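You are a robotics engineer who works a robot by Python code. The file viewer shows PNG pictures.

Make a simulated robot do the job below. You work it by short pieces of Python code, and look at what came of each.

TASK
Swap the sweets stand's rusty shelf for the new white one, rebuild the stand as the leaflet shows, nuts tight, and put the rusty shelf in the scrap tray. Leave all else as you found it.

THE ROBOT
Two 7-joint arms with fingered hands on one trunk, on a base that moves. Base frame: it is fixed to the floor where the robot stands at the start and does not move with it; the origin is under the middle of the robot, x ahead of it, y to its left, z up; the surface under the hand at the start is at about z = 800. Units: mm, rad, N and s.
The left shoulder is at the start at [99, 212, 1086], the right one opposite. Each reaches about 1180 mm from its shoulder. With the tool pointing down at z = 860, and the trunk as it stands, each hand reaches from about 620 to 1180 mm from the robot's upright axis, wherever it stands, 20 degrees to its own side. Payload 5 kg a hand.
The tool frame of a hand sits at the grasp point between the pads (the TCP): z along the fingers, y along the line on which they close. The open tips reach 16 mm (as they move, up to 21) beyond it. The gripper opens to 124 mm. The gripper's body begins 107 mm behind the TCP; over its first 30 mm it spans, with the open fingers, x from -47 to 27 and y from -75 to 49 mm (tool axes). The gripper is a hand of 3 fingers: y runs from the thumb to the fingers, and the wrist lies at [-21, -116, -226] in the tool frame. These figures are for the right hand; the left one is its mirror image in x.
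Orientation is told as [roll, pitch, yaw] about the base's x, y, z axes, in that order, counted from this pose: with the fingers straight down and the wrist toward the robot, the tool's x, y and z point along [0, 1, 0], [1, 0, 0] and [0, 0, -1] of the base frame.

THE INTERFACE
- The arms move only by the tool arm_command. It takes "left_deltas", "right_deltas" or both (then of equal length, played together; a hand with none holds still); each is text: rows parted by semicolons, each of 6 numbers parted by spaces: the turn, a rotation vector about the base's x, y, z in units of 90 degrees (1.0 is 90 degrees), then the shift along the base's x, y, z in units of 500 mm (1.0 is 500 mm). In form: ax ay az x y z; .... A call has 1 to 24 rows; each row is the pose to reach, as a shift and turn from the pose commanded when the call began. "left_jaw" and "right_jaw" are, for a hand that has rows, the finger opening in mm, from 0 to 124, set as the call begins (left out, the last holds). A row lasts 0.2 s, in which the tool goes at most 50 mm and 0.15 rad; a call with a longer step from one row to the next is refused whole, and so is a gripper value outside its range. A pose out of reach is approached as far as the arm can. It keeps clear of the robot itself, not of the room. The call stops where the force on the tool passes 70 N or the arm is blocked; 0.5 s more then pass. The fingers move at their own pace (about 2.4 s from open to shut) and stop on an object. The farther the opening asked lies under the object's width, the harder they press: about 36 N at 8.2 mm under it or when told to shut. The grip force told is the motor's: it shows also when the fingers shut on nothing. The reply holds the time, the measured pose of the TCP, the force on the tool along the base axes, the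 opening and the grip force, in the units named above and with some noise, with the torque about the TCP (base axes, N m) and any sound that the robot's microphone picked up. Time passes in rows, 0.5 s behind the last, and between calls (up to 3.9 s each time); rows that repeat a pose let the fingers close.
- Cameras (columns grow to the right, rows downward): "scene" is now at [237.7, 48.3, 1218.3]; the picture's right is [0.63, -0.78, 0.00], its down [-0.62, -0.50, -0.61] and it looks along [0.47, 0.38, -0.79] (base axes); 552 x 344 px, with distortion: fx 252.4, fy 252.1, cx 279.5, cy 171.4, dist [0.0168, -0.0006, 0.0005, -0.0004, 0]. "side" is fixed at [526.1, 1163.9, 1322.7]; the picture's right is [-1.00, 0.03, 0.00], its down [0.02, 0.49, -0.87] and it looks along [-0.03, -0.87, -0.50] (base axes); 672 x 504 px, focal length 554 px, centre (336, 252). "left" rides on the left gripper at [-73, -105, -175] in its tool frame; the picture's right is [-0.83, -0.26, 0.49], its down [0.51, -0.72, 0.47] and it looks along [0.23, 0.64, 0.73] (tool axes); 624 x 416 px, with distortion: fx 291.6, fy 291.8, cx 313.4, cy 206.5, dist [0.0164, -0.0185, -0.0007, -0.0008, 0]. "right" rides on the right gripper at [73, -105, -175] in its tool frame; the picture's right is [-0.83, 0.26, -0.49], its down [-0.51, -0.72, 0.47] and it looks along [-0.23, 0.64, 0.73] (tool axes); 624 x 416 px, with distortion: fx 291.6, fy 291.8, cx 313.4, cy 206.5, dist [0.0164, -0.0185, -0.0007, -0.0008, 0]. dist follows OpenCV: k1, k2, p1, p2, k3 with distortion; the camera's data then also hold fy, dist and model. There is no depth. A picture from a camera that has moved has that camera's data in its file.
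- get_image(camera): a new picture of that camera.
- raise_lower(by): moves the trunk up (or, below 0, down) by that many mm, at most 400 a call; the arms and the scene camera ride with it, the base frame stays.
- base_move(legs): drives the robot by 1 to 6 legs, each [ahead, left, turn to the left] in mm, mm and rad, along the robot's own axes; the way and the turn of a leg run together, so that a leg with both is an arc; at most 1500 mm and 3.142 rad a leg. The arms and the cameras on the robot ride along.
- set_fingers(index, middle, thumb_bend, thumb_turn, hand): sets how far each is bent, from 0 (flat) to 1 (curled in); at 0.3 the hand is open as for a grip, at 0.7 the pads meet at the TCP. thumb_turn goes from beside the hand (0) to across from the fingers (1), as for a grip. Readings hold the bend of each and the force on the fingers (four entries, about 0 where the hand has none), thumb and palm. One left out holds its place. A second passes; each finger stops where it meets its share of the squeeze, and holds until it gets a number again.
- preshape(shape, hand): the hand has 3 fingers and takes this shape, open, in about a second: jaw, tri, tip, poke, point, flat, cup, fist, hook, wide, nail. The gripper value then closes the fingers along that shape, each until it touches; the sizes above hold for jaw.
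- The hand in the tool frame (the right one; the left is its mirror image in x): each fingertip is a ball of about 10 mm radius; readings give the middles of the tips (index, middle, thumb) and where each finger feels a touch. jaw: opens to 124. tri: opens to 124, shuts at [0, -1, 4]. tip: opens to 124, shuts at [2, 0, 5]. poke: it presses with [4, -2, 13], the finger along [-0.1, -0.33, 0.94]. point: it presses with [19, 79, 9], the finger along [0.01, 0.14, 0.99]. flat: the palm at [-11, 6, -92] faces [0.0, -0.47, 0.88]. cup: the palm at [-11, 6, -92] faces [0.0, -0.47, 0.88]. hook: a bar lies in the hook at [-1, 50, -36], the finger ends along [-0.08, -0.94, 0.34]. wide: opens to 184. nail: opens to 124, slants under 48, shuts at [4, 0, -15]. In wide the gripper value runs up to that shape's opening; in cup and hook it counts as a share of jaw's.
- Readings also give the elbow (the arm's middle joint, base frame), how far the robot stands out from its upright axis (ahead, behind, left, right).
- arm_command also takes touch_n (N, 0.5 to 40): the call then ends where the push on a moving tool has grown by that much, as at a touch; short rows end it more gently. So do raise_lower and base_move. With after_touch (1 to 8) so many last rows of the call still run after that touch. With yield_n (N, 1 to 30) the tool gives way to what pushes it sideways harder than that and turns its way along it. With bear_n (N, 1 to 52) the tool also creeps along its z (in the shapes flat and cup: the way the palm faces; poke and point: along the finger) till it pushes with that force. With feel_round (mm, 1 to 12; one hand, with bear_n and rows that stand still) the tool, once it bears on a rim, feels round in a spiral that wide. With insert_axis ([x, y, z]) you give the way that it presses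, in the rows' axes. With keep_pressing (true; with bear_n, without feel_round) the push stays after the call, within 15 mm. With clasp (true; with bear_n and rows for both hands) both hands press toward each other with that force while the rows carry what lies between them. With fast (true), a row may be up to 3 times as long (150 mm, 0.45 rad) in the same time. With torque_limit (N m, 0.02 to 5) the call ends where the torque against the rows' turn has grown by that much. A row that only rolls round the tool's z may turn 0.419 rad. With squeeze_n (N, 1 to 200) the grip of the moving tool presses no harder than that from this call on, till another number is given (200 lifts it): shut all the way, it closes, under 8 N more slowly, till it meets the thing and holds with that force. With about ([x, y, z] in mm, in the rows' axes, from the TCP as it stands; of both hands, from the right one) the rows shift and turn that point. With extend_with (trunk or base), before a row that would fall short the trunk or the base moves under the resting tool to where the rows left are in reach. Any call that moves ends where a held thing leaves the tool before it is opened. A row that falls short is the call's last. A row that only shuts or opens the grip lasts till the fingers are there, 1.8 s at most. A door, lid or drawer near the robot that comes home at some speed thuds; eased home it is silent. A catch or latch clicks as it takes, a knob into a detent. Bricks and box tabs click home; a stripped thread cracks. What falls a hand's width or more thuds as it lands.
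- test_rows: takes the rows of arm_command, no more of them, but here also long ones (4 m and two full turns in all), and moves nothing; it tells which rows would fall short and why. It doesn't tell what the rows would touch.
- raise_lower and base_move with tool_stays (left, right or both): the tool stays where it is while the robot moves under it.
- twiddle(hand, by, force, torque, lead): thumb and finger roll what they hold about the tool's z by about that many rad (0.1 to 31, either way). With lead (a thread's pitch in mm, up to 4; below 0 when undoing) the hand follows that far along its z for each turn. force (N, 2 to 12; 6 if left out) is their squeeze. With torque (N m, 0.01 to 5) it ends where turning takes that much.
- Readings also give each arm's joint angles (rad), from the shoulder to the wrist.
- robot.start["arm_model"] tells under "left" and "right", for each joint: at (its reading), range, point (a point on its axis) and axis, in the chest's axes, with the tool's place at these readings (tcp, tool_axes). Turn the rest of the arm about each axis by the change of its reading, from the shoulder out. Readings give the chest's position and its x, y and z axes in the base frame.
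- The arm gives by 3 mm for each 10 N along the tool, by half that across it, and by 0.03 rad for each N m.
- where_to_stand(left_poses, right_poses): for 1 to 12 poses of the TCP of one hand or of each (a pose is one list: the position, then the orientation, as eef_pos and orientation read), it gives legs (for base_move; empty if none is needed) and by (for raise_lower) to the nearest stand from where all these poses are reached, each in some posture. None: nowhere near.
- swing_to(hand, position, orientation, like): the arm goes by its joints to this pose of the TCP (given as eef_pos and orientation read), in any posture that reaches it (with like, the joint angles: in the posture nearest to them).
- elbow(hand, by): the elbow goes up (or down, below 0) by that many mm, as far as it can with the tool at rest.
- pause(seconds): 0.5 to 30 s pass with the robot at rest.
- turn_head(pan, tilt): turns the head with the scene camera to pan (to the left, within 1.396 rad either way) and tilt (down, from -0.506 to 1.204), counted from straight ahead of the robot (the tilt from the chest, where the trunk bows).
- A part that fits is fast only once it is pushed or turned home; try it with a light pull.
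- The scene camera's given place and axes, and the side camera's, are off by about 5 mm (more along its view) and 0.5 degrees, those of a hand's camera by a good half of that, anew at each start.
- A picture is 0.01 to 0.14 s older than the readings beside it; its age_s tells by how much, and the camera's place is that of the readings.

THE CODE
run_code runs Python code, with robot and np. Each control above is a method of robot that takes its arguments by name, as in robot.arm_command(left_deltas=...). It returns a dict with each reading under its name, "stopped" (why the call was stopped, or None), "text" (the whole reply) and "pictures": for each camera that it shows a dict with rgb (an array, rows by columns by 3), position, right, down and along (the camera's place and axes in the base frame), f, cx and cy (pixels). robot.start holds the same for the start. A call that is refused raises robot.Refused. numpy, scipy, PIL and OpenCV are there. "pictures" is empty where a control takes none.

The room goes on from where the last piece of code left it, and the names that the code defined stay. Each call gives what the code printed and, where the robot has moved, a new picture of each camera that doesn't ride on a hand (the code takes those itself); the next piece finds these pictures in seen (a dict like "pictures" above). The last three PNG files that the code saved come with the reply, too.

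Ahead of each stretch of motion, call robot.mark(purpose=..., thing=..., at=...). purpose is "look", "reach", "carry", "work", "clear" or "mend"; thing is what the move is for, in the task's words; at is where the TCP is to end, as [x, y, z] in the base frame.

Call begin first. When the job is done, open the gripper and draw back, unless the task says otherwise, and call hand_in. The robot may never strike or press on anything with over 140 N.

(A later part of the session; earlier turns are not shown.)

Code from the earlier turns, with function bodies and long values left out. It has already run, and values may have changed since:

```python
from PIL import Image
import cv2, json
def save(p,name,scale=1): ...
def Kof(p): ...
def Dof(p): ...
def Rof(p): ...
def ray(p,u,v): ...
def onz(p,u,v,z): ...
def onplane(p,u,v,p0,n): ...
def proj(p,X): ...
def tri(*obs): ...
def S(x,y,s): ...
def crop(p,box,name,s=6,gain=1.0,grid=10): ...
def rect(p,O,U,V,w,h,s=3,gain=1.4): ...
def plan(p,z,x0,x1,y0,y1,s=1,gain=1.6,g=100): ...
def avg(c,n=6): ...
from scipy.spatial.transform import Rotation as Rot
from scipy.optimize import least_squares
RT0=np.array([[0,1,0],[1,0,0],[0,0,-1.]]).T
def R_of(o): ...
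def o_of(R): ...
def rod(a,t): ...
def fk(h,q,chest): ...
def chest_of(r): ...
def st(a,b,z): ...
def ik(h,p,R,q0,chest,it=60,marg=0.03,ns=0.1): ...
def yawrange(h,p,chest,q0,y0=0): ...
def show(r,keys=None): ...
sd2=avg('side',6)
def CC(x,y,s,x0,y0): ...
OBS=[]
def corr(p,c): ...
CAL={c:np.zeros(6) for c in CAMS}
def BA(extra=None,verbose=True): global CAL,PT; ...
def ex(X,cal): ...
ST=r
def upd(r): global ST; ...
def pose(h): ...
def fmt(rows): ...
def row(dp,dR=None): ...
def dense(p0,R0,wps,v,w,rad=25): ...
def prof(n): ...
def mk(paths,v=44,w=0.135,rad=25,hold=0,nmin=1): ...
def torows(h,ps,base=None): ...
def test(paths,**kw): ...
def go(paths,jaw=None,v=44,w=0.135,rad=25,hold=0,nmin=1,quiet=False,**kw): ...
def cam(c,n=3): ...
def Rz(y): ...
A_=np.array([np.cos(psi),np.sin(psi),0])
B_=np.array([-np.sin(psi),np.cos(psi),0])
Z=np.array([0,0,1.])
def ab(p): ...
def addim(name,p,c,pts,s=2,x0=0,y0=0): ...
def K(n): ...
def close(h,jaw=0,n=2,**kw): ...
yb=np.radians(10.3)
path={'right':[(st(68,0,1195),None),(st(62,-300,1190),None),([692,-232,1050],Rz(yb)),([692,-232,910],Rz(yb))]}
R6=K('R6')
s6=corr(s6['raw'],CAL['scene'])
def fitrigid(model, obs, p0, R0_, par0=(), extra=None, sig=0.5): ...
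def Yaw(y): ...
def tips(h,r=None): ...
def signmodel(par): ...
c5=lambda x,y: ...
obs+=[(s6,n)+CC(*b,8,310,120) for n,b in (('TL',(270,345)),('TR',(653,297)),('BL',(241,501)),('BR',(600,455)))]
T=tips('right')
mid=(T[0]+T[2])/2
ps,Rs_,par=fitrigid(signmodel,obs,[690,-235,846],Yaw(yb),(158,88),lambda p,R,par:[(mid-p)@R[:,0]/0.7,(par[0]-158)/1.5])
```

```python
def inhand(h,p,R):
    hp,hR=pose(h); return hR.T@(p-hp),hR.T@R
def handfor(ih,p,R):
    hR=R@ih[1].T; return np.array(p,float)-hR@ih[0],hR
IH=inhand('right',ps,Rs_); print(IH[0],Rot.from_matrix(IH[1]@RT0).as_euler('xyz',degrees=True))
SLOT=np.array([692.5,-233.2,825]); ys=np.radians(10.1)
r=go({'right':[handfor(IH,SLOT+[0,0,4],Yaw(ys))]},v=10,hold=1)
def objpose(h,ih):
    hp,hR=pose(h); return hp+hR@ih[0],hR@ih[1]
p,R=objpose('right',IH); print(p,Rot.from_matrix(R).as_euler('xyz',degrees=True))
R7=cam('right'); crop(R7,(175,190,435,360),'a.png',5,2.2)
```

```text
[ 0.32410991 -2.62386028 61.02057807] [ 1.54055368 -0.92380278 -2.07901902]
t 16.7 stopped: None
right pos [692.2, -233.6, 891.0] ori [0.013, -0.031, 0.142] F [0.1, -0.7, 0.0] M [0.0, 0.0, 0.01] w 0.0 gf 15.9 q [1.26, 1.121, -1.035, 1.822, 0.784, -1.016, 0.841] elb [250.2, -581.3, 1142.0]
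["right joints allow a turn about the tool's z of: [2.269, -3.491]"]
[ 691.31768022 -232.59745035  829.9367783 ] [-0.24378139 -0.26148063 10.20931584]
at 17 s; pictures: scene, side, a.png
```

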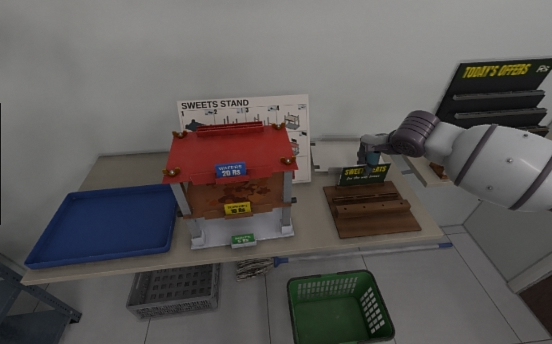

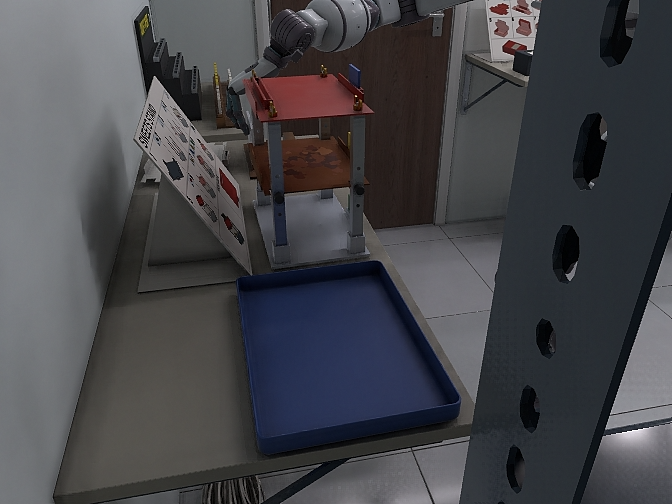

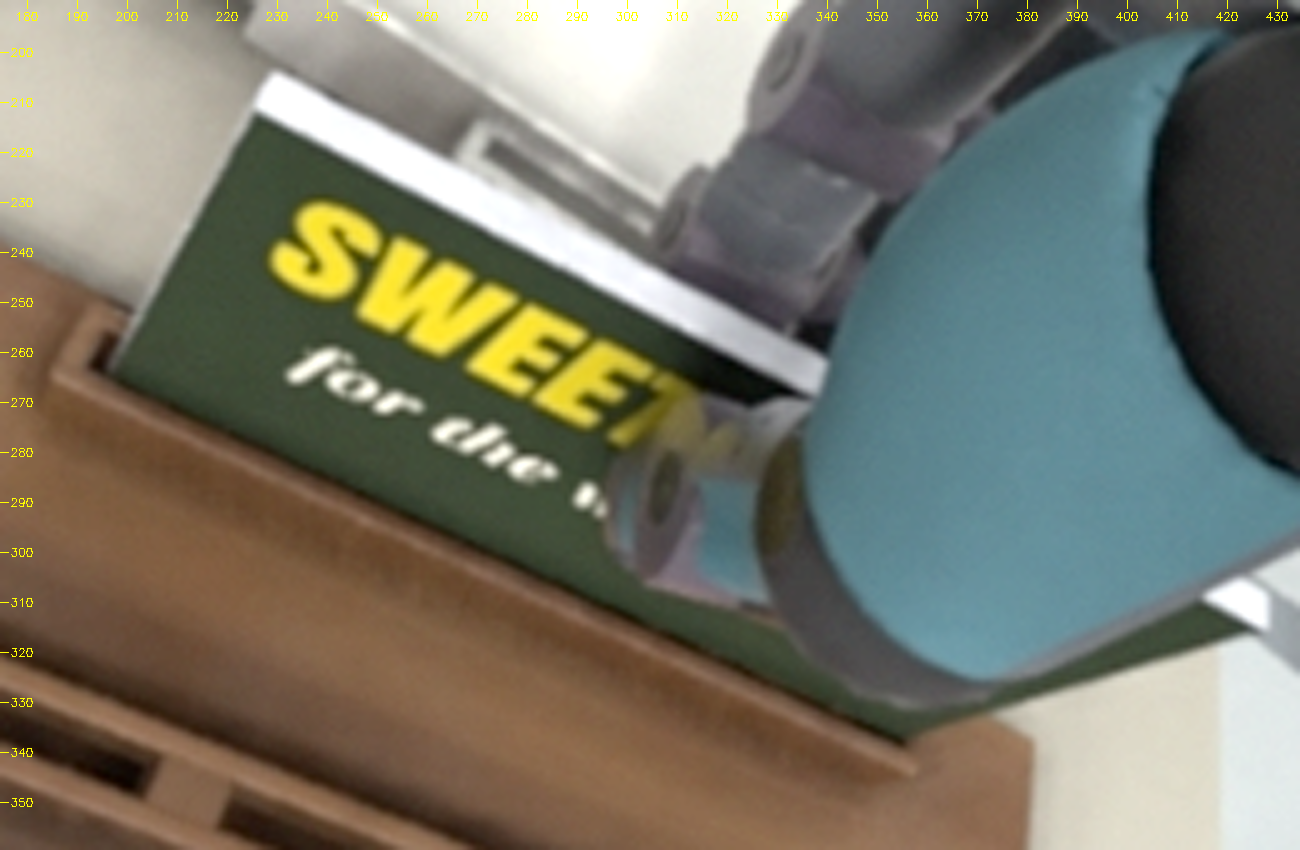

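```python
def rel(h,ds,rots=None,jaw=None,quiet=False,**kw):
    rows=[row(d,None if rots is None else rots[i]) for i,d in enumerate(ds)]
    a={h+'_deltas':fmt(rows)}
    if jaw is not None: a[h+'_jaw']=jaw
    r=upd(robot.arm_command(**a,**kw))
    if not quiet: show(r,[h])
    return r
d=2.2*A_
r=rel('right',[d+[0,0,-1]]+[d+[0,0,-z] for z in (4,8,12,16,20,23,26)],touch_n=3)
p,R=objpose('right',IH); print(p)
R7=cam('right'); crop(R7,(175,190,435,360),'a.png',5,2.2)
```

```text
t 17.9 stopped: stopped in row 3 (right hand): the force on the tool changed by as much as was asked; the commanded pose now lies on the row's line, as far along as the tool got
right pos [694.2, -234.8, 886.9] ori [0.013, -0.031, 0.142] F [-0.5, 0.4, -0.1] M [0.04, 0.03, 0.0] w 0.0 gf 16.0 q [1.258, 1.115, -1.033, 1.815, 0.782, -1.016, 0.838] elb [251.3, -578.1, 1141.6]
["right joints allow a turn about the tool's z of: [2.269, -3.491]", "stopped in row 3 (right hand): the force on the tool changed by as much as was asked; the commanded pose now lies on the row's line, as far along as the tool got"]
[ 693.31768022 -233.79745035  825.8367783 ]
at 18 s; pictures: scene, side, a.png
```

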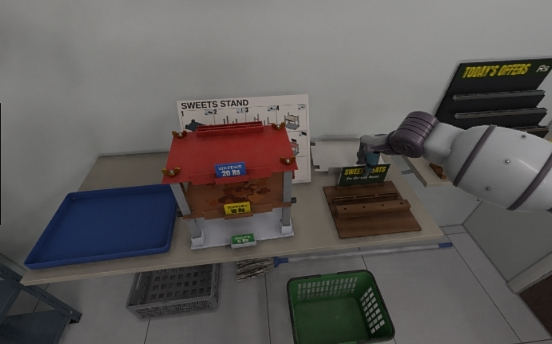

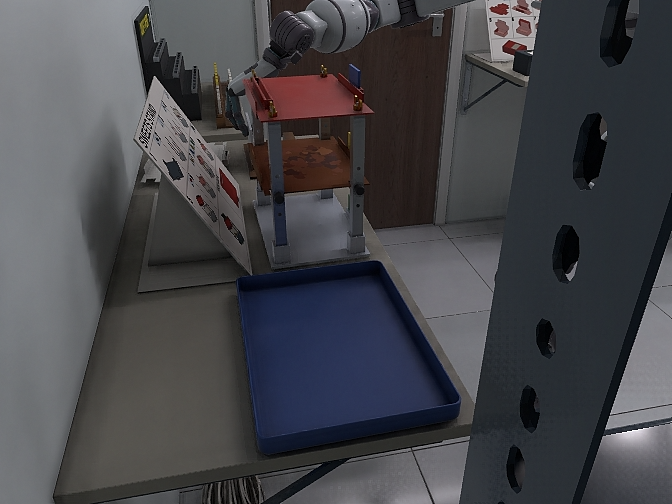

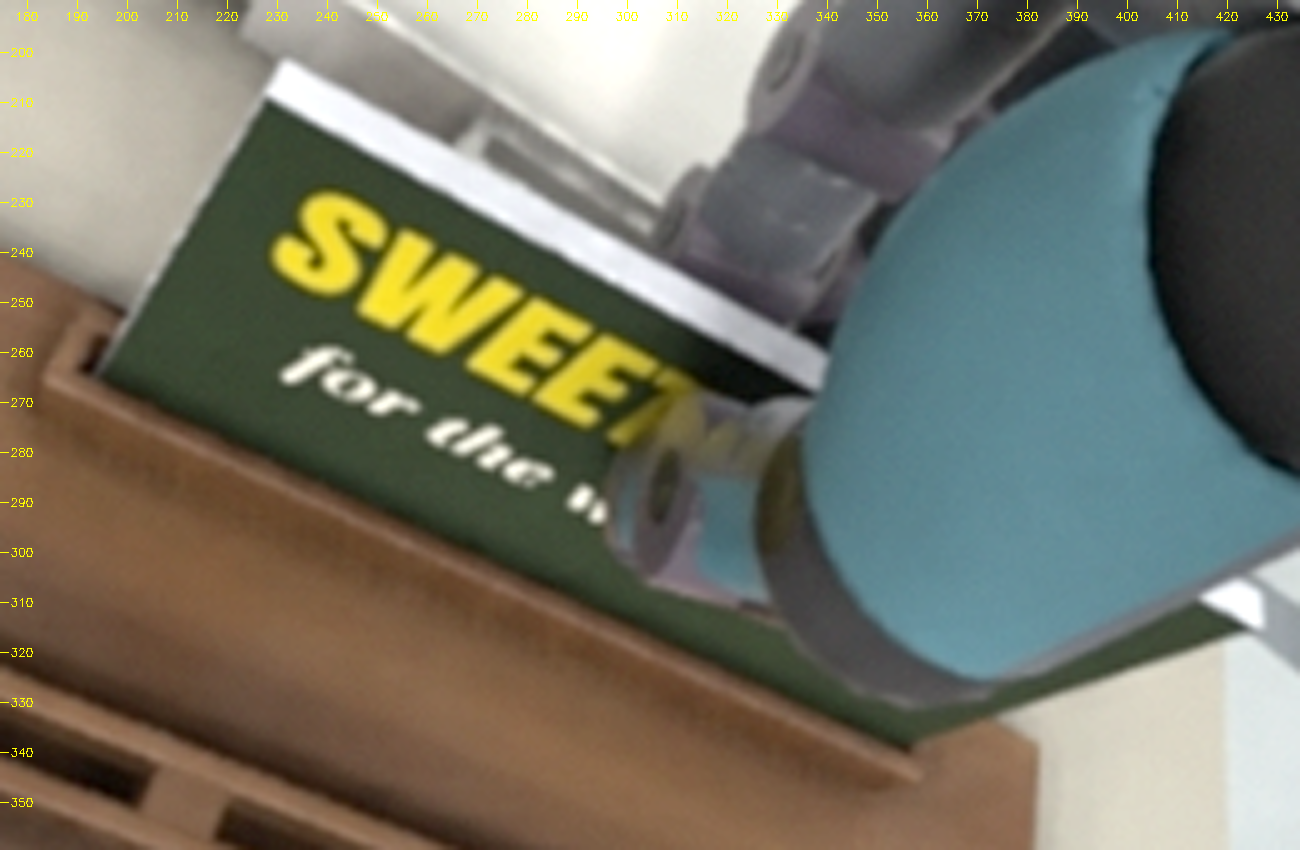

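```python
d=2.0*A_+0.5*B_
r=rel('right',[0.5*d+[0,0,2],d+[0,0,2],d]+[d+[0,0,-z] for z in (3,7,11,15,19,22)],touch_n=3)
p,R=objpose('right',IH); print(p)
R7=cam('right'); crop(R7,(175,190,435,360),'a.png',5,2.2)
```

```text
t 20.1 stopped: stopped in row 8 (right hand): the force on the tool changed by as much as was asked; the commanded pose now lies on the row's line, as far along as the tool got
right pos [696.9, -233.9, 876.9] ori [0.012, -0.032, 0.14] F [-0.5, -0.3, 1.0] M [-0.01, 0.01, -0.04] w 0.0 gf 15.4 q [1.244, 1.103, -1.033, 1.798, 0.768, -1.004, 0.838] elb [257.5, -574.5, 1133.4]
["right joints allow a turn about the tool's z of: [2.269, -3.491]", "stopped in row 8 (right hand): the force on the tool changed by as much as was asked; the commanded pose now lies on the row's line, as far along as the tool got"]
[ 696.08870142 -232.94757668  815.83499101]
at 20 s; pictures: scene, side, a.png
```

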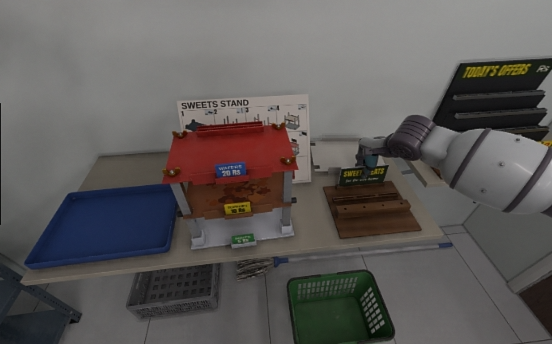

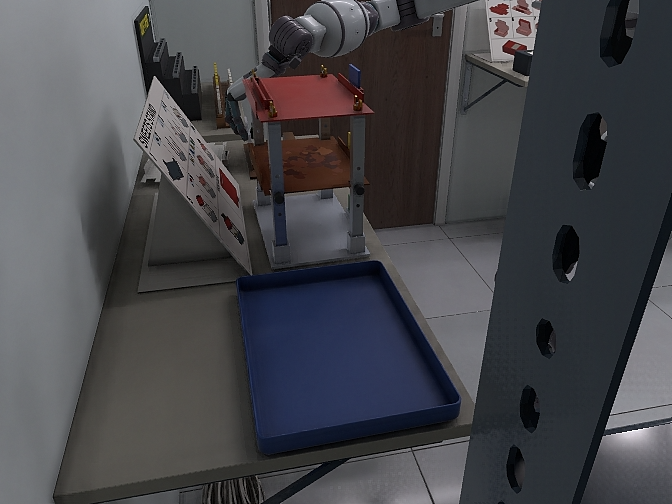

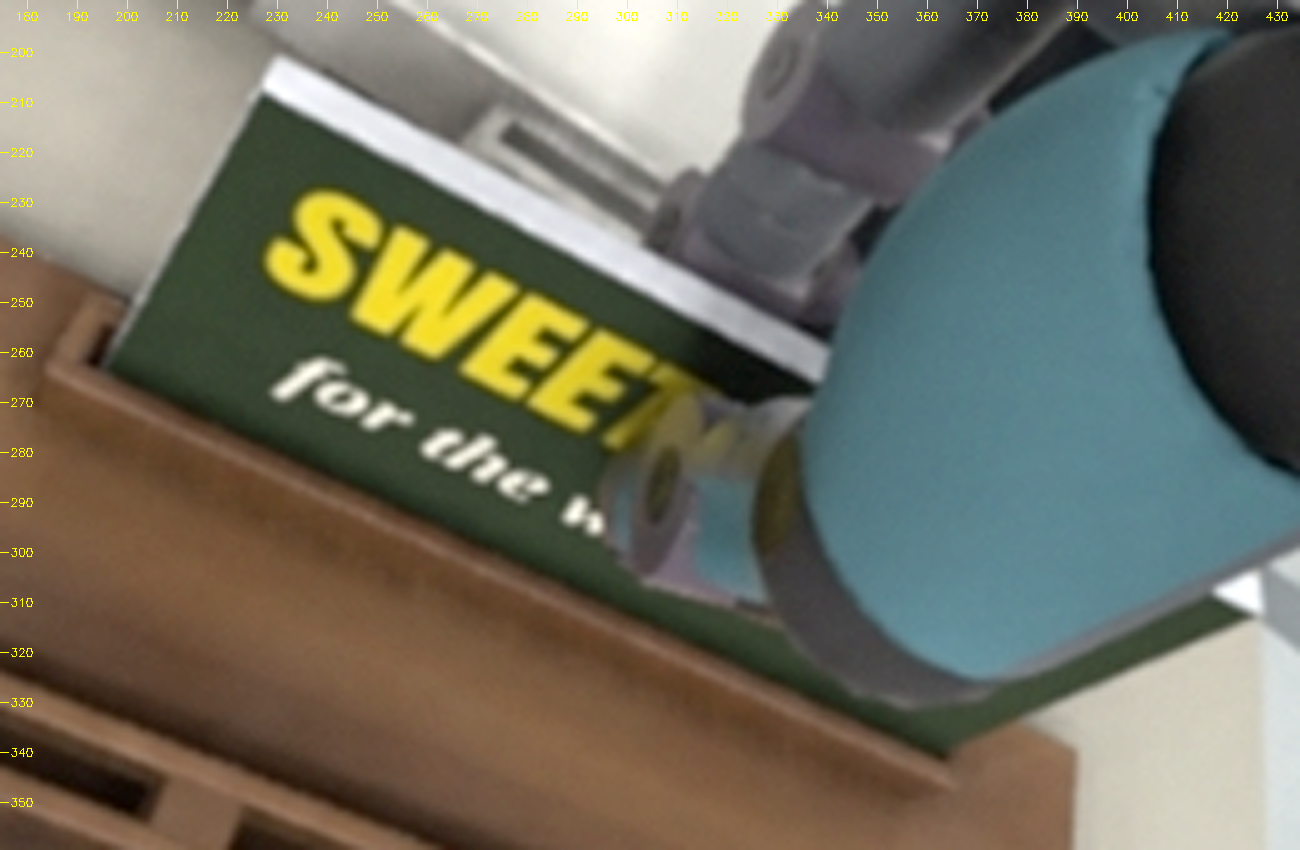

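```python
def stview(p,a,b,z,w=70,s=6,gain=2.0):
    im=rect(p,st(a+w/2,b+w/2,z),-B_,-A_,w,w,s,gain).copy(); c=int(w*s/2)
    for k in range(-30,31,10):
        cv2.line(im,(c+k*s,0),(c+k*s,8),(255,255,0),1); cv2.line(im,(0,c+k*s),(8,c+k*s),(255,255,0),1)
    cv2.drawMarker(im,(c,c),(0,255,255),0,8,1); return im
C=(PT['sFL']+PT['sFR']+PT['sBL']+PT['sBR'])/4; C[2]=0
d=(PT['sFL']+PT['sBL']-PT['sFR']-PT['sBR']); psi=np.arctan2(-d[0],d[1]); A_=np.array([np.cos(psi),np.sin(psi),0]); B_=np.array([-np.sin(psi),np.cos(psi),0]); print(C,np.degrees(psi))
for n in ('sFL','sFR','sBL','sBR','tFL','tFR','tBL','tBR'): print(n,ab(PT[n]))
ims=[stview(K('R5'),69.5,125,1080),stview(K('R5'),69.5,-125,1080),stview(K('R3'),-69.5,-125,1080),stview(K('L0'),-69.5,125,1080),stview(K('L2'),-69.5,125,1080),stview(K('L2'),69.5,125,1080)]
Image.fromarray(np.vstack([np.hstack(ims[:3]),np.hstack(ims[3:])])).save('a.png')
# vertical plane through the front studs
ims=[rect(K(n),st(-69.5,b+35,1105),-B_,-Z,70,50,8,2.2) for n,b in (('s0',-125),('s1',-125),('s0',125),('L3',125))]
Image.fromarray(np.vstack([np.hstack(ims[:2]),np.hstack(ims[2:])])).save('b.png')
U=PT['lTR']-PT['lTL'];U/=np.linalg.norm(U);V=PT['lBL']-PT['lTL'];V/=np.linalg.norm(V)
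Image.fromarray(np.hstack([rect(K('R0'),PT['lTL']+220*U+30*V,U,V,200,190,4,1.8),rect(K('R6'),PT['lTL']+320*U+30*V,U,V,100,190,4,1.8)])).save('c.png')
```

```text
[548.266356   153.36989016   0.        ] 11.89835413247631
sFL [ -69.3  125.3 1080.2]
sFR [ -69.3 -124.7 1080. ]
sBL [  69.3  124.7 1080.1]
sBR [  69.3 -125.3 1080.2]
tFL [ -91.   144.5 1070.5]
tFR [ -91.5 -144.  1070.6]
tBL [  91.5  144.1 1070.5]
tBR [  91.3 -144.5 1070.8]
at 20 s; pictures: a.png, b.png, c.png
```

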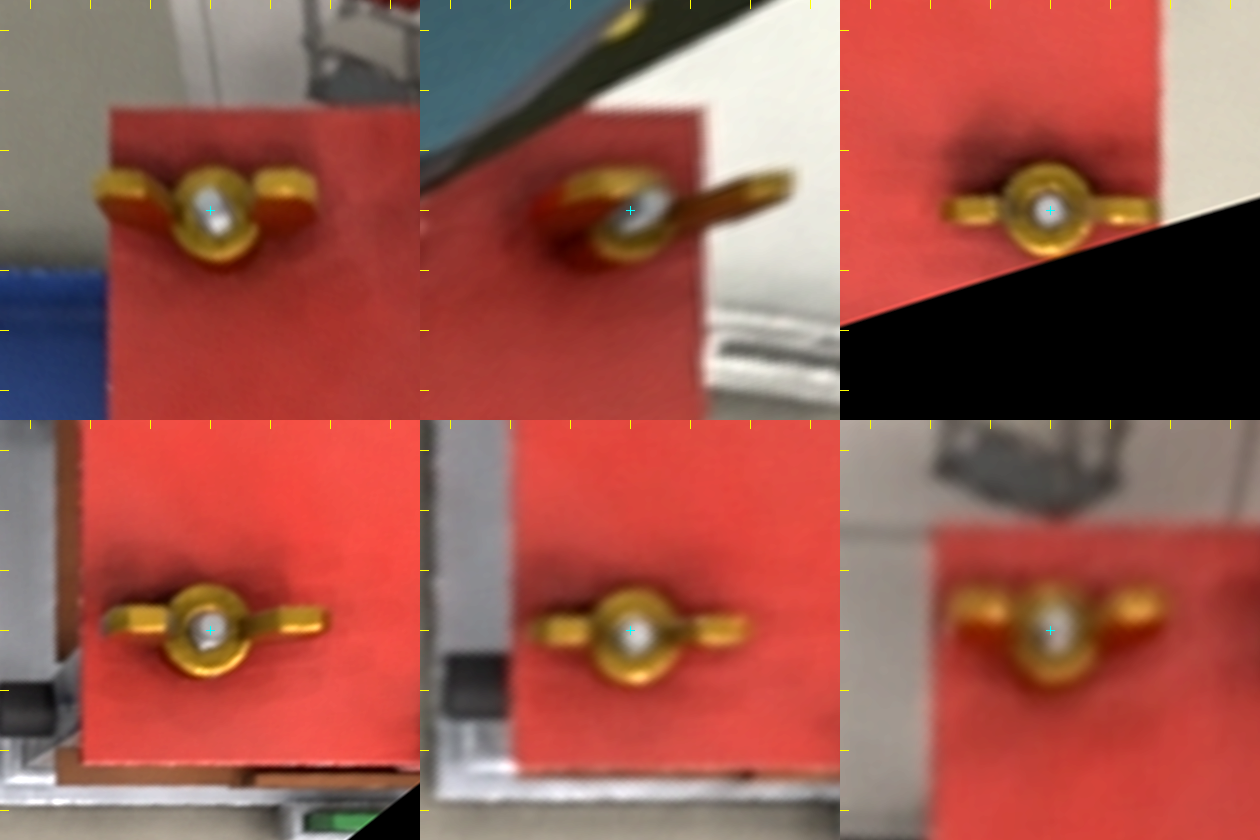

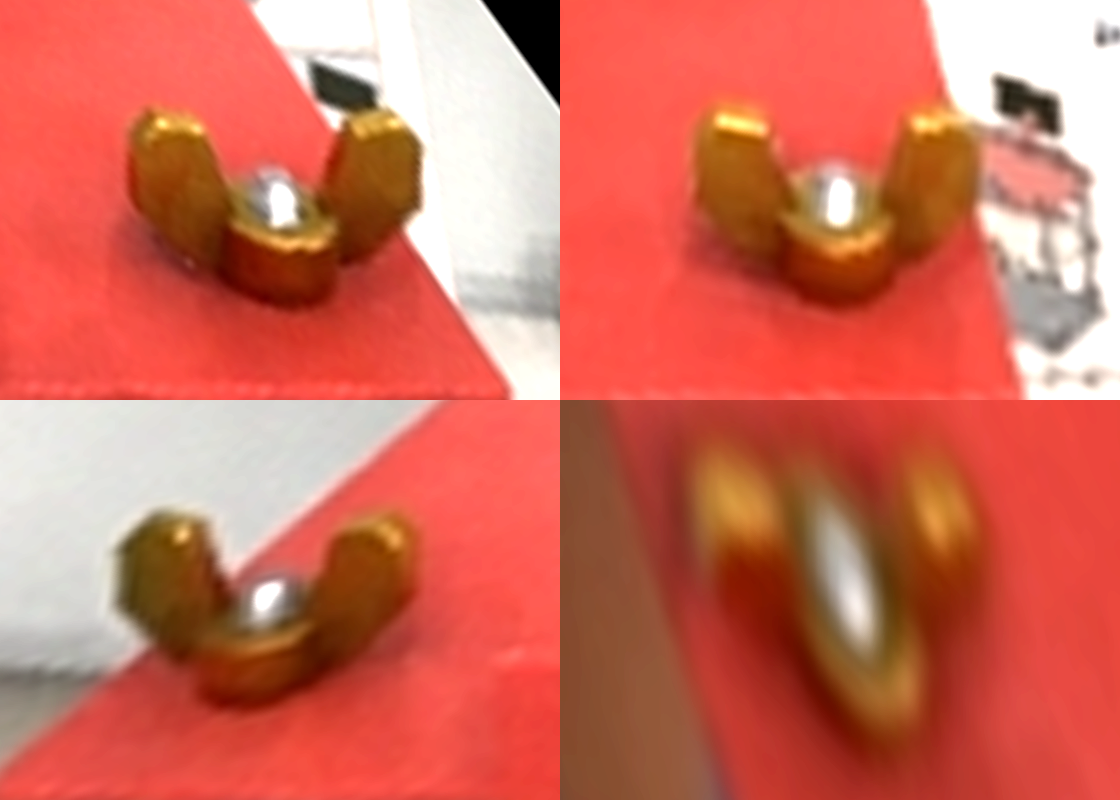

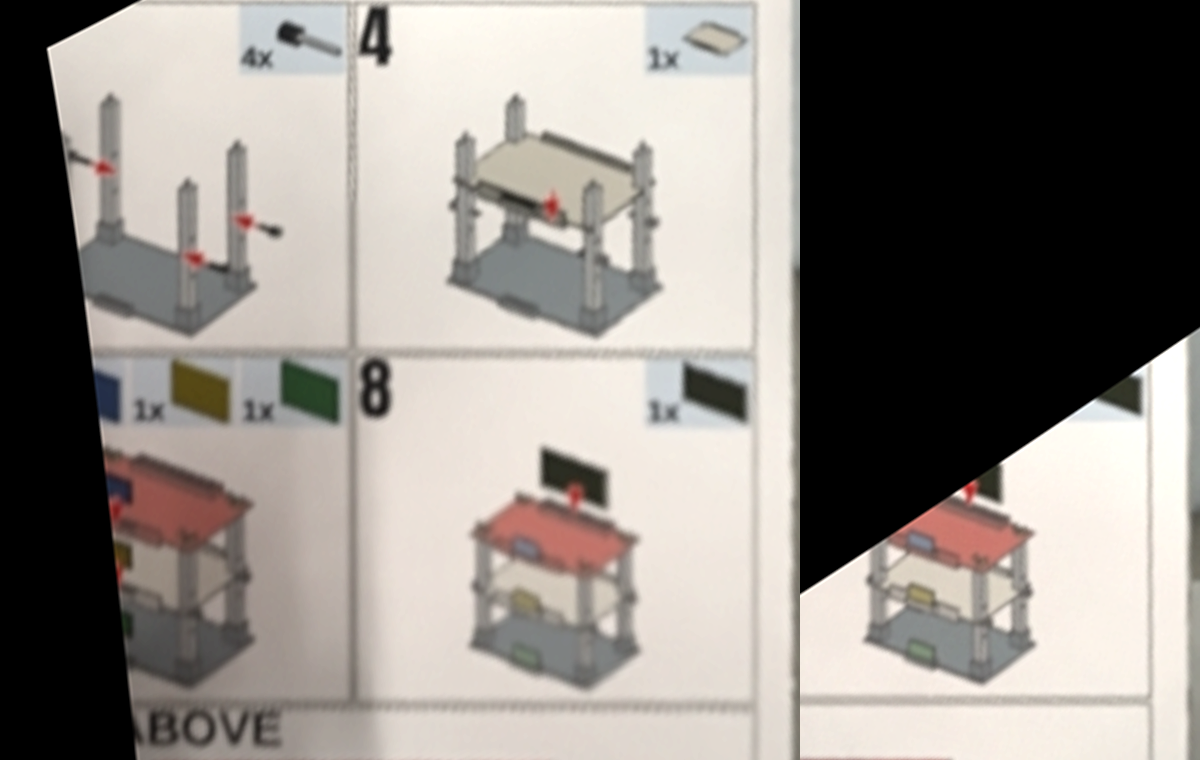

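```python
SIGN_PARK=pose('right')
robot.mark(purpose='clear',thing='the sign',at=[697,-234,925])
r=rel('right',[[0,0,0],[0,0,0]],jaw=30,quiet=True)
NUT=dict(FR=st(-69.3,-125,0),BR=st(69.3,-125,0),FL=st(-69.3,125,0),BL=st(69.3,125,0))
AX=np.array([-3.5,1.0,0])   # nut axis in the tool frame
def overnut(n,z,y): R=Rz(y); return NUT[n]+[0,0,z]-R@AX,R
robot.mark(purpose='reach',thing='front right wing nut',at=list(overnut('FR',1087,psi)[0]))
p0=pose('right')[0]
path={'right':[(p0+[0,0,70],None),([630,-170,1095],Rz(psi)),(st(-62,-160,1140),None),overnut('FR',1112,psi)]}
r=go(path,jaw={'right':36},rad=30,hold=1)
print(overnut('FR',1112,psi)[0],r['right_fingertips'])
R8=cam('right'); save(R8,'a.png',2); s8=cam('scene'); crop(s8,(310,120,420,240),'b.png',6,1.5)
```

```text
t 24.8 stopped: None
right pos [505.2, 19.0, 1107.7] ori [-0.002, 0.001, 0.207] F [0.0, 0.4, -0.7] M [0.01, -0.01, -0.03] w 32.9 gf 0.0 q [1.614, 0.759, -1.038, 2.267, 0.888, -1.789, 1.23] elb [385.3, -438.8, 1169.6]
["right joints allow a turn about the tool's z of: [2.094, -4.189]"]
[ 504.5271513    19.98615063 1112.        ] [[8.9, 26.3, 5.0], [-14.6, 28.2, 5.3], [0.0, -27.8, 3.9]]
at 25 s; pictures: scene, side, a.png, b.png
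```

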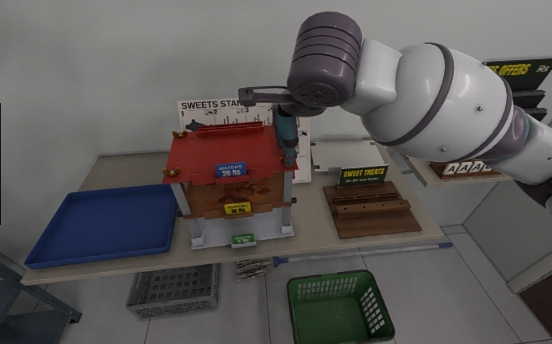

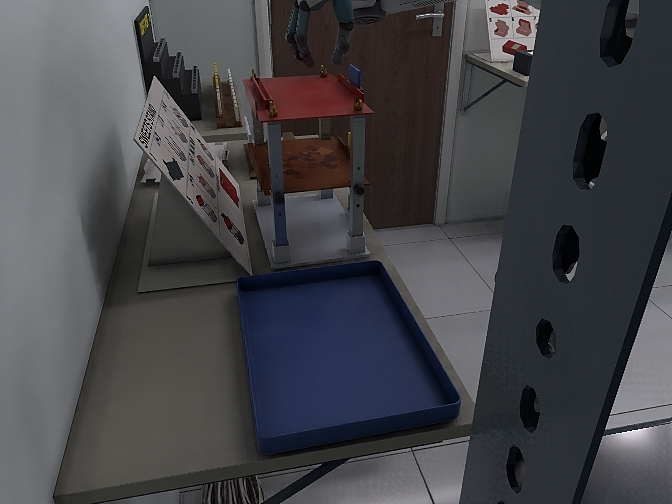

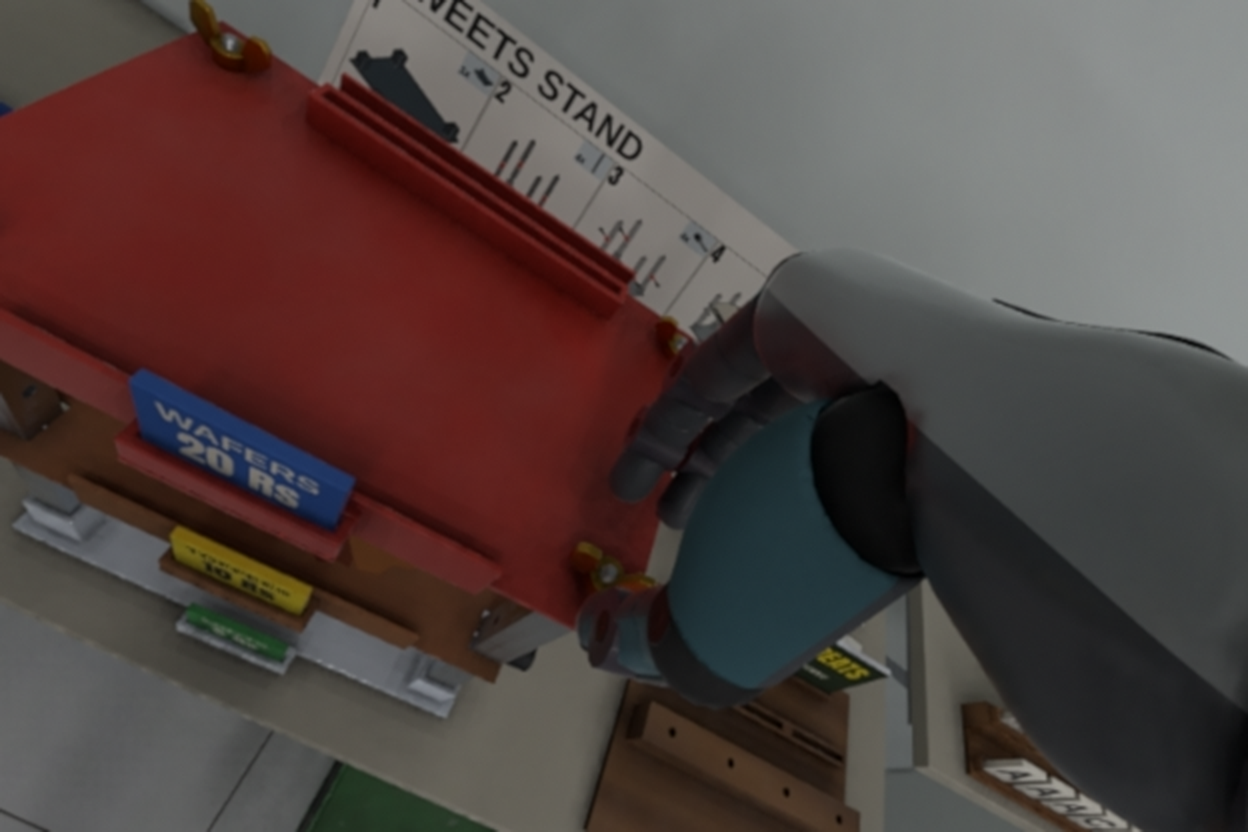

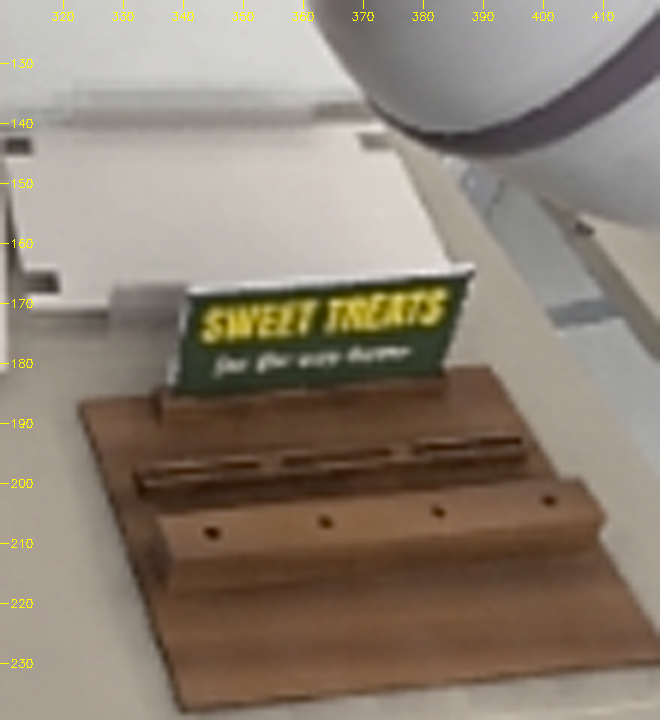

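```python
addim('R8',R8,'right',dict(sBL=(228,45),sBR=(677,342),sFR=(608,571),baFR=(447,717),baFL=(12,528)))
BA(ex,False); print(CAL['right'][:3],np.degrees(CAL['right'][3:]),PT['sFR'])
R8=K('R8')
def overlay(p,box,name,s=8,balls=(),pts=(),lines=(),gain=2.2):
    im=crop(p,box,name,s,gain)
    f=lambda uv:(int((uv[0]-box[0]+.5)*s),int((uv[1]-box[1]+.5)*s))
    for b in balls:
        d=np.linalg.norm(np.array(b)-p['position']); cv2.circle(im,f(proj(p,b)[0]),int(10/d*p['f']*s),(0,255,255),1)
    for q in pts: cv2.drawMarker(im,f(proj(p,q)[0]),(255,0,255),0,14,1)
    for L in lines:
        L=np.array(L,float); D=np.concatenate([np.linspace(L[i],L[i+1],8) for i in range(len(L)-1)])
        cv2.polylines(im,[np.array([f(u) for u in proj(p,D)],np.int32)],False,(0,255,0),1)
    Image.fromarray(im).save(name); return im
overlay(R8,(270,200,370,350),'a.png',7,tips('right'),[PT['sFR']])
overlay(K('sd') if False else cam('side'),(270,10,380,120),'b.png',9,tips('right'),[PT['sFR']],gain=1.6)
```

```text
[-2.48788529 -3.54598133  2.43151337] [-0.09686286 -0.04478175  0.10256309] [ 506.5151433    16.64308807 1079.48726477]
at 25 s; pictures: a.png, b.png
```

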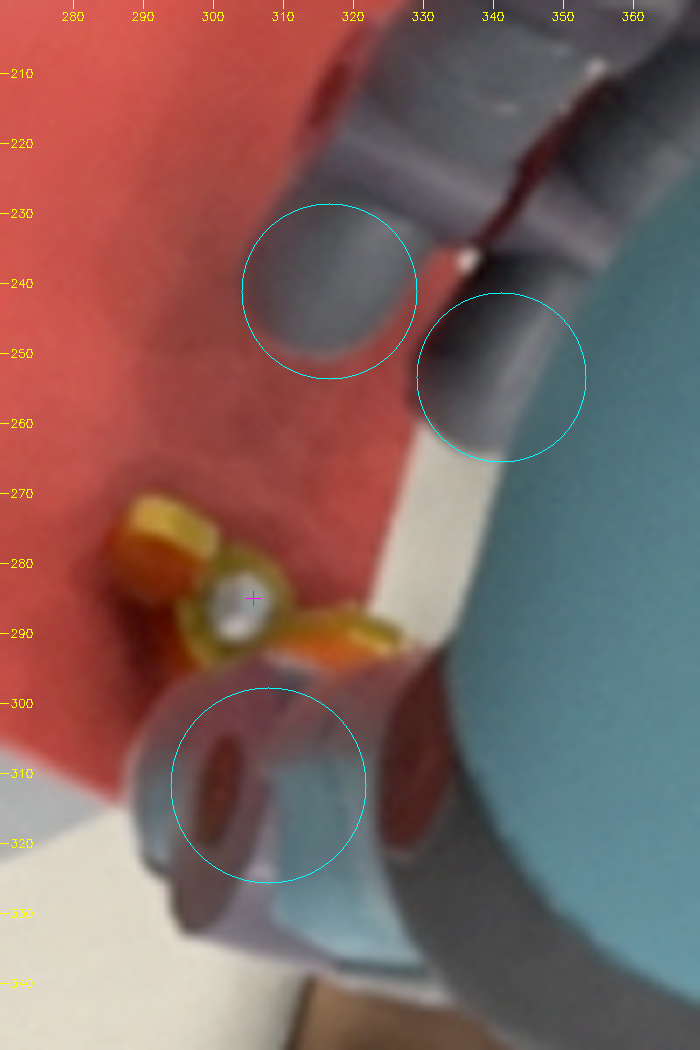

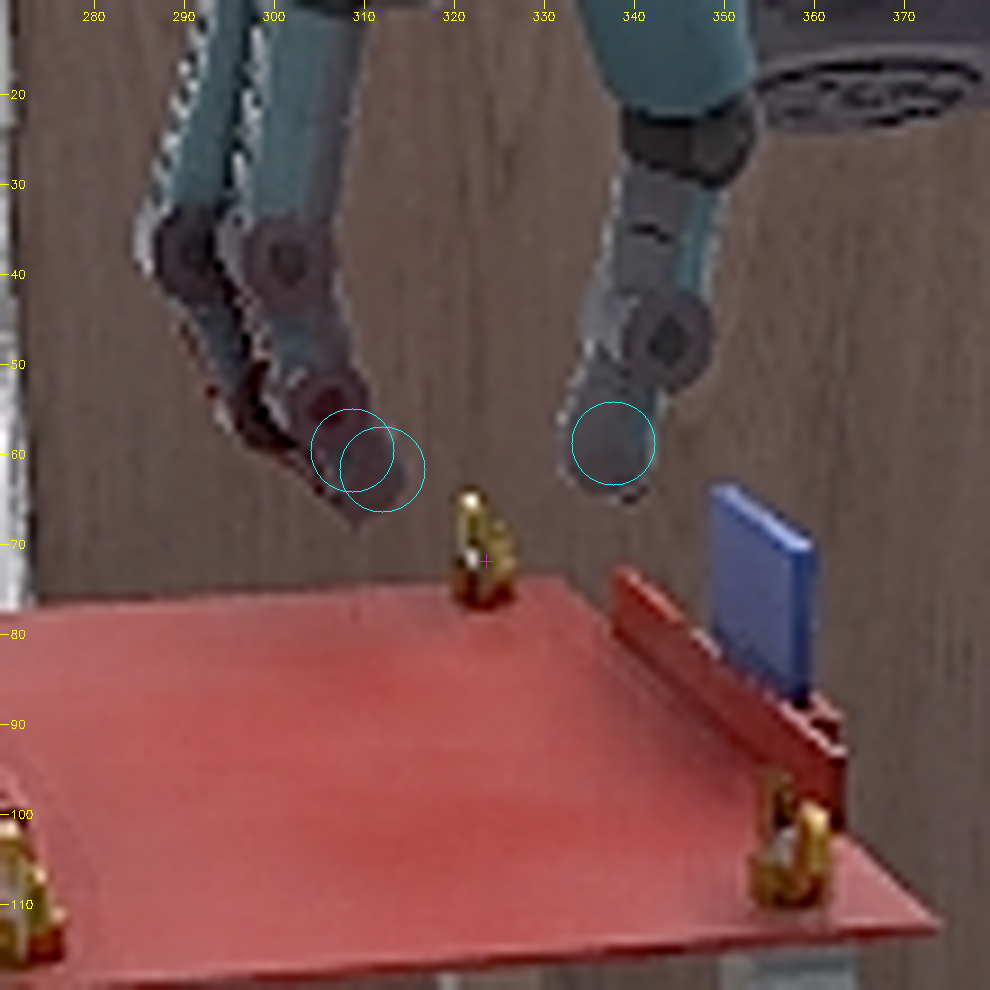

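```python
p0=pose('right')[0]; t=overnut('FR',0,psi)[0]; d=np.r_[(t-p0)[:2],0]*0.8
r=rel('right',[d+[0,0,-z] for z in (5,10,14,17,20,22,24,26,28)],jaw=28,touch_n=2)
print(tips('right'))
```

```text
t 27.0 stopped: None
right pos [505.0, 21.1, 1087.0] ori [0.003, -0.007, 0.207] F [1.0, 0.5, 9.3] M [0.25, -0.32, 0.0] w 28.4 gf 0.0 q [1.578, 0.763, -1.054, 2.274, 0.841, -1.763, 1.236] elb [381.6, -442.7, 1158.6]
["right joints allow a turn about the tool's z of: [1.571, -4.189]"]
[[ 526.34346063   33.97646325 1082.18924302]
 [ 530.95381367   11.54585753 1081.91985061]
 [ 482.08634939   15.99243944 1083.23470577]]
at 27 s; pictures: scene, side
```

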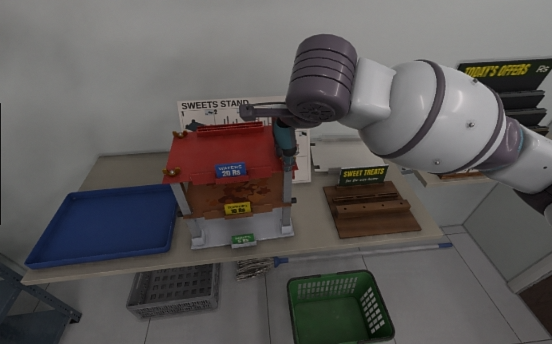

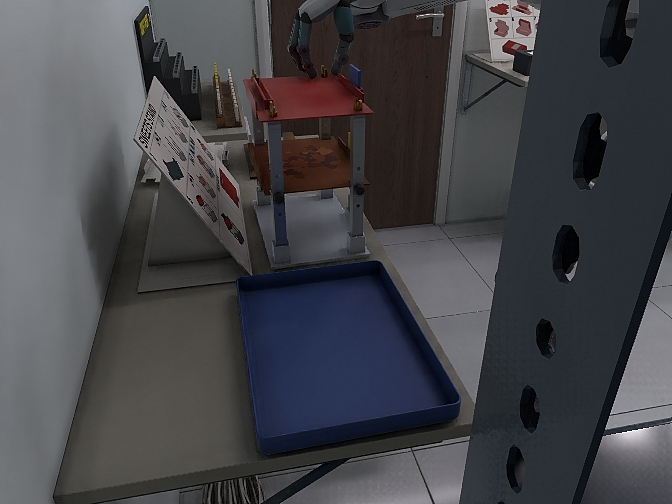

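```python
CMD={'right':(np.array([504.0,20.8,1084.0]),Rz(psi)),'left':pose('left')}
def _send(rowsby,**kw):
    a={h+'_deltas':fmt(rows) for h,rows in rowsby.items()}
    r=upd(robot.arm_command(**a,**kw))
    for h,rows in rowsby.items():
        if r['stopped'] or any(k in kw for k in ('bear_n','yield_n','clasp')):
            p,R=pose(h); F=np.array(r[h+'_force']); Fz=(F@R[:,2])*R[:,2]
            CMD[h]=(p-0.3*Fz-0.15*(F-Fz),R)
        else:
            p,R=CMD[h]; dR=Rot.from_rotvec(np.array(rows[-1][:3])*np.pi/2).as_matrix(); dp=np.array(rows[-1][3:])*500
            if 'about' in kw: ab_=np.array(kw['about'],float); dp=dp+ab_-dR@ab_
            CMD[h]=(p+dp,dR@R)
    return r
def err(h):
    p,R=pose(h); return (p-CMD[h][0]).round(1),(Rot.from_matrix(R@CMD[h][1].T).as_rotvec()).round(3)
def show(r,keys=None):
    print('t',r['time_s'],'stopped:',r['stopped'])
    for h in ('left','right'):
        if keys and h not in keys: continue
        print(h,'pos',r[h+'_eef_pos'],'ori',r[h+'_orientation'],'err',*err(h),'F',r[h+'_force'],'M',r[h+'_moment'],'w',r[h+'_grip_width'],'gf',r[h+'_finger_force'],'q',r[h+'_joint angles'])
    extra=[l for l in r['text'].split('\n') if not l.startswith(('left_','right_','time_s','trunk','robot x','stands','chest','head','stopped','left joints','right joints'))]
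    if extra: print(extra)
def rel(h,ds,rots=None,jaw=None,quiet=False,**kw):
    if jaw is not None: kw[h+'_jaw']=jaw
    r=_send({h:[row(d,None if rots is None else rots[i]) for i,d in enumerate(ds)]},**kw)
    if not quiet: show(r,[h])
    return r
def play(posesby,jaw=None,quiet=False,**kw):
    n=len(next(iter(posesby.values()))); k=int(np.ceil(n/24)); m=int(np.ceil(n/k))
    for c in range(k):
        a=dict(kw)
        if jaw and c==0: a.update({h+'_jaw':j for h,j in jaw.items()})
        r=_send({h:torows(h,ps[c*m:(c+1)*m],CMD[h]) for h,ps in posesby.items()},**a)
        if r['stopped']: break
    if not quiet: show(r,list(posesby))
    return r
def mk(paths,v=44,w=0.135,rad=25,hold=0,nmin=1):
    D={h:dense(*CMD[h],wps,v,w,rad) for h,wps in paths.items()}
    L=max((len(d[0])-1)/20 for d in D.values()); n=max(nmin,int(np.ceil(L+(1.4 if L>2.6 else 0))))
    out={}
    for h,(P_,Rs) in D.items():
        rows=[]
        for t in prof(n):
            x=t*(len(P_)-1); i=min(int(x),len(P_)-2); f=x-i
            Ri=Rot.from_rotvec(f*Rot.from_matrix(Rs[i+1]@Rs[i].T).as_rotvec()).as_matrix()@Rs[i]
            rows.append((P_[i]*(1-f)+P_[i+1]*f,Ri))
        out[h]=rows+[rows[-1]]*hold
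    return out
def testposes(out):
    a={}
    for h,ps in out.items():
        k=int(np.ceil(len(ps)/24)); ps=ps[::-1][::k][::-1]; a[h+'_deltas']=fmt(torows(h,ps,CMD[h]))
    t=robot.test_rows(**a)['text']; print([l for l in t.split('\n') if 'fingertips at' not in l]); return t
def test(paths,**kw): return testposes(mk(paths,**kw))
def go(paths,jaw=None,v=44,w=0.135,rad=25,hold=0,nmin=1,quiet=False,**kw): return play(mk(paths,v,w,rad,hold,nmin),jaw,quiet,**kw)
def close(h,jaw=0,n=1,**kw):
    r=rel(h,[np.zeros(3)]*n,jaw=jaw,**kw); print(r[h+'_fingertips'],r[h+'_finger forces']); return r
r=rel('right',[[0.4,-0.6,5]])
r=close('right',0,squeeze_n=30)
R9=cam('right'); overlay(R9,(270,200,370,350),'a.png',6,tips('right'),[PT['sFR']])
overlay(cam('side'),(290,30,360,100),'b.png',12,tips('right'),[PT['sFR']],gain=1.6)
```

```text
t 31.5 stopped: None
right pos [504.0, 19.8, 1087.8] ori [0.0, -0.001, 0.206] err [-0.4 -0.4 -1.2] [ 0.    -0.001 -0.002] F [0.8, 0.4, 0.2] M [0.02, 0.01, 0.02] w 28.5 gf 0.0 q [1.581, 0.763, -1.051, 2.272, 0.85, -1.768, 1.232]
t 33.4 stopped: None
right pos [504.5, 19.0, 1087.9] ori [-0.002, 0.001, 0.206] err [ 0.1 -1.2 -1.1] [-0.002  0.001 -0.002] F [0.7, -0.8, 1.6] M [0.0, 0.01, -0.01] w 0.2 gf 21.4 q [1.583, 0.763, -1.052, 2.271, 0.852, -1.77, 1.232]
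[[10.3, 5.4, 4.9], [-14.0, 7.6, 4.0], [2.1, -11.2, 2.0]] [18.7, 8.5, 0.0, 0.0, 26.9, 0.0]
at 33 s; pictures: scene, side, a.png, b.png
```

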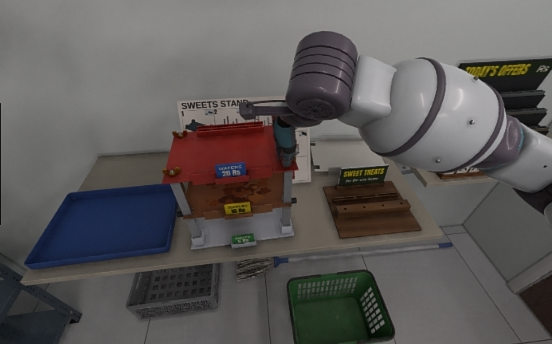

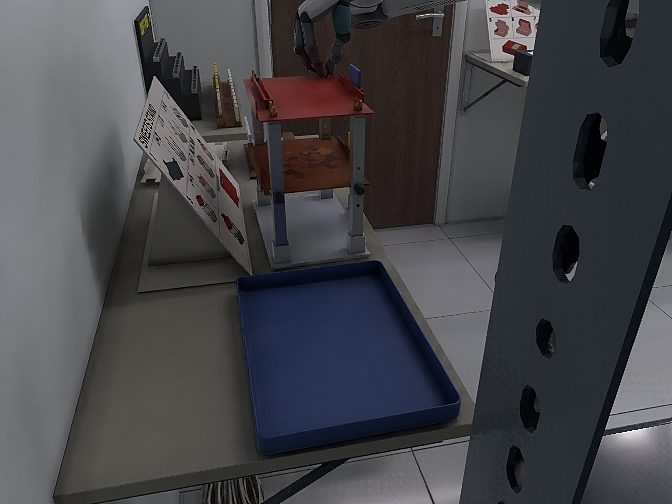

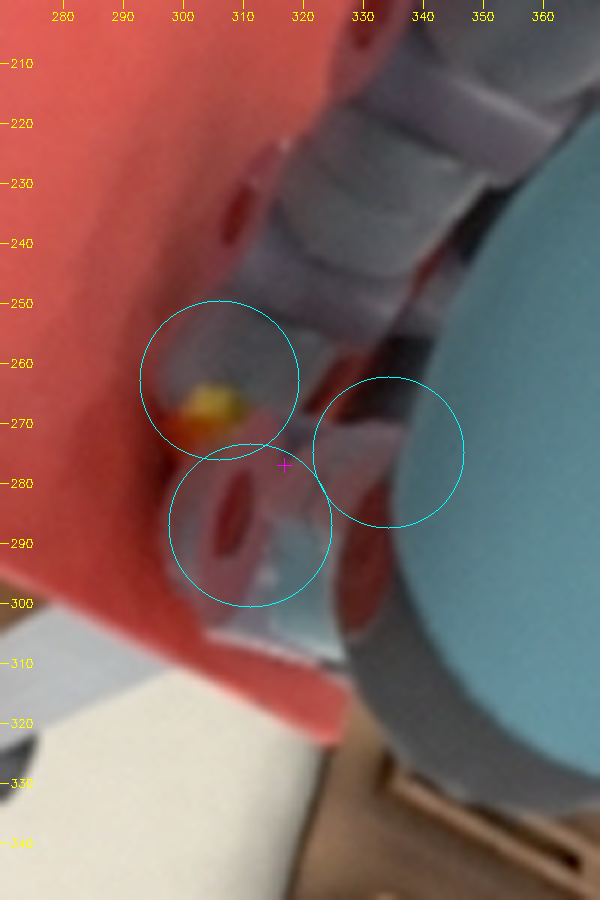

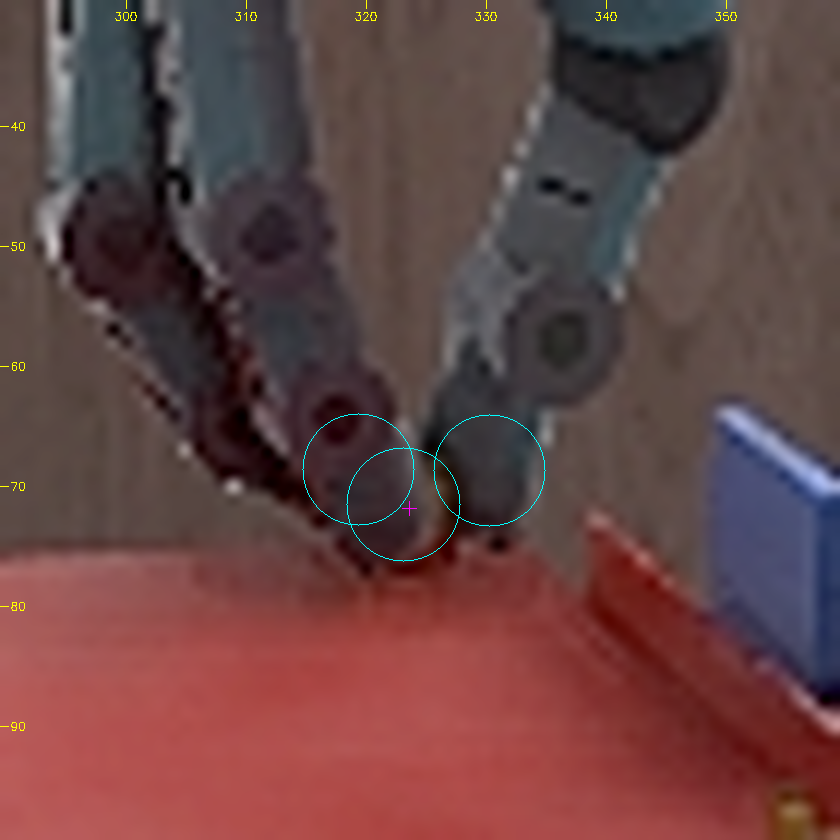

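```python
print([l for l in ST['text'].split('\n') if l.startswith('right')])
def topfit(p,guess=None,verbose=True):
    pass
sdn=cam('side',4)
a=sd2['rgb'][60:280,230:390].astype(int); b=sdn['rgb'][60:280,230:390].astype(int)
Image.fromarray(cv2.resize(np.clip(128+2*(b-a),0,255).astype(np.uint8),None,fx=4,fy=4,interpolation=cv2.INTER_NEAREST)).save('b.png')
corners=[st(a,b,1070.5) for a,b in ((-91.3,144.3),(91.3,144.3),(91.3,-144.3),(-91.3,-144.3),(-91.3,144.3))]
overlay(R9,(0,0,400,400),'a.png',3,lines=[corners],pts=[PT['sBL'],PT['sBR']])
```

```text
['right_eef_pos: [504.5, 19.0, 1087.9]', 'right_orientation: [-0.002, 0.001, 0.206]', 'right_force: [0.7, -0.8, 1.6]', 'right_mean force: [0.25, 0.04, 0.5]', 'right_moment: [0.0, 0.01, -0.01]', 'right_grip_width: 0.2', 'right_finger_force: 21.4', 'right_shape: jaw', 'right_bend: [0.7, 0.71, 0.68, 1.0]', 'right_finger forces: [18.7, 8.5, 0.0, 0.0, 26.9, 0.0]', 'right_fingertips: [[10.3, 5.4, 4.9], [-14.0, 7.6, 4.0], [2.1, -11.2, 2.0]]', 'right_touch: [[9.5, -0.4, 4.8], [-14.7, 1.7, 4.3], [1.4, -4.9, 3.9]]', 'right_joint angles: [1.583, 0.763, -1.052, 2.271, 0.852, -1.77, 1.232]', 'right_elbow: [379.6, -442.0, 1158.9]', "right joints allow a turn about the tool's z of: [1.571, -4.189]"]
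at 33 s; pictures: b.png, a.png
```

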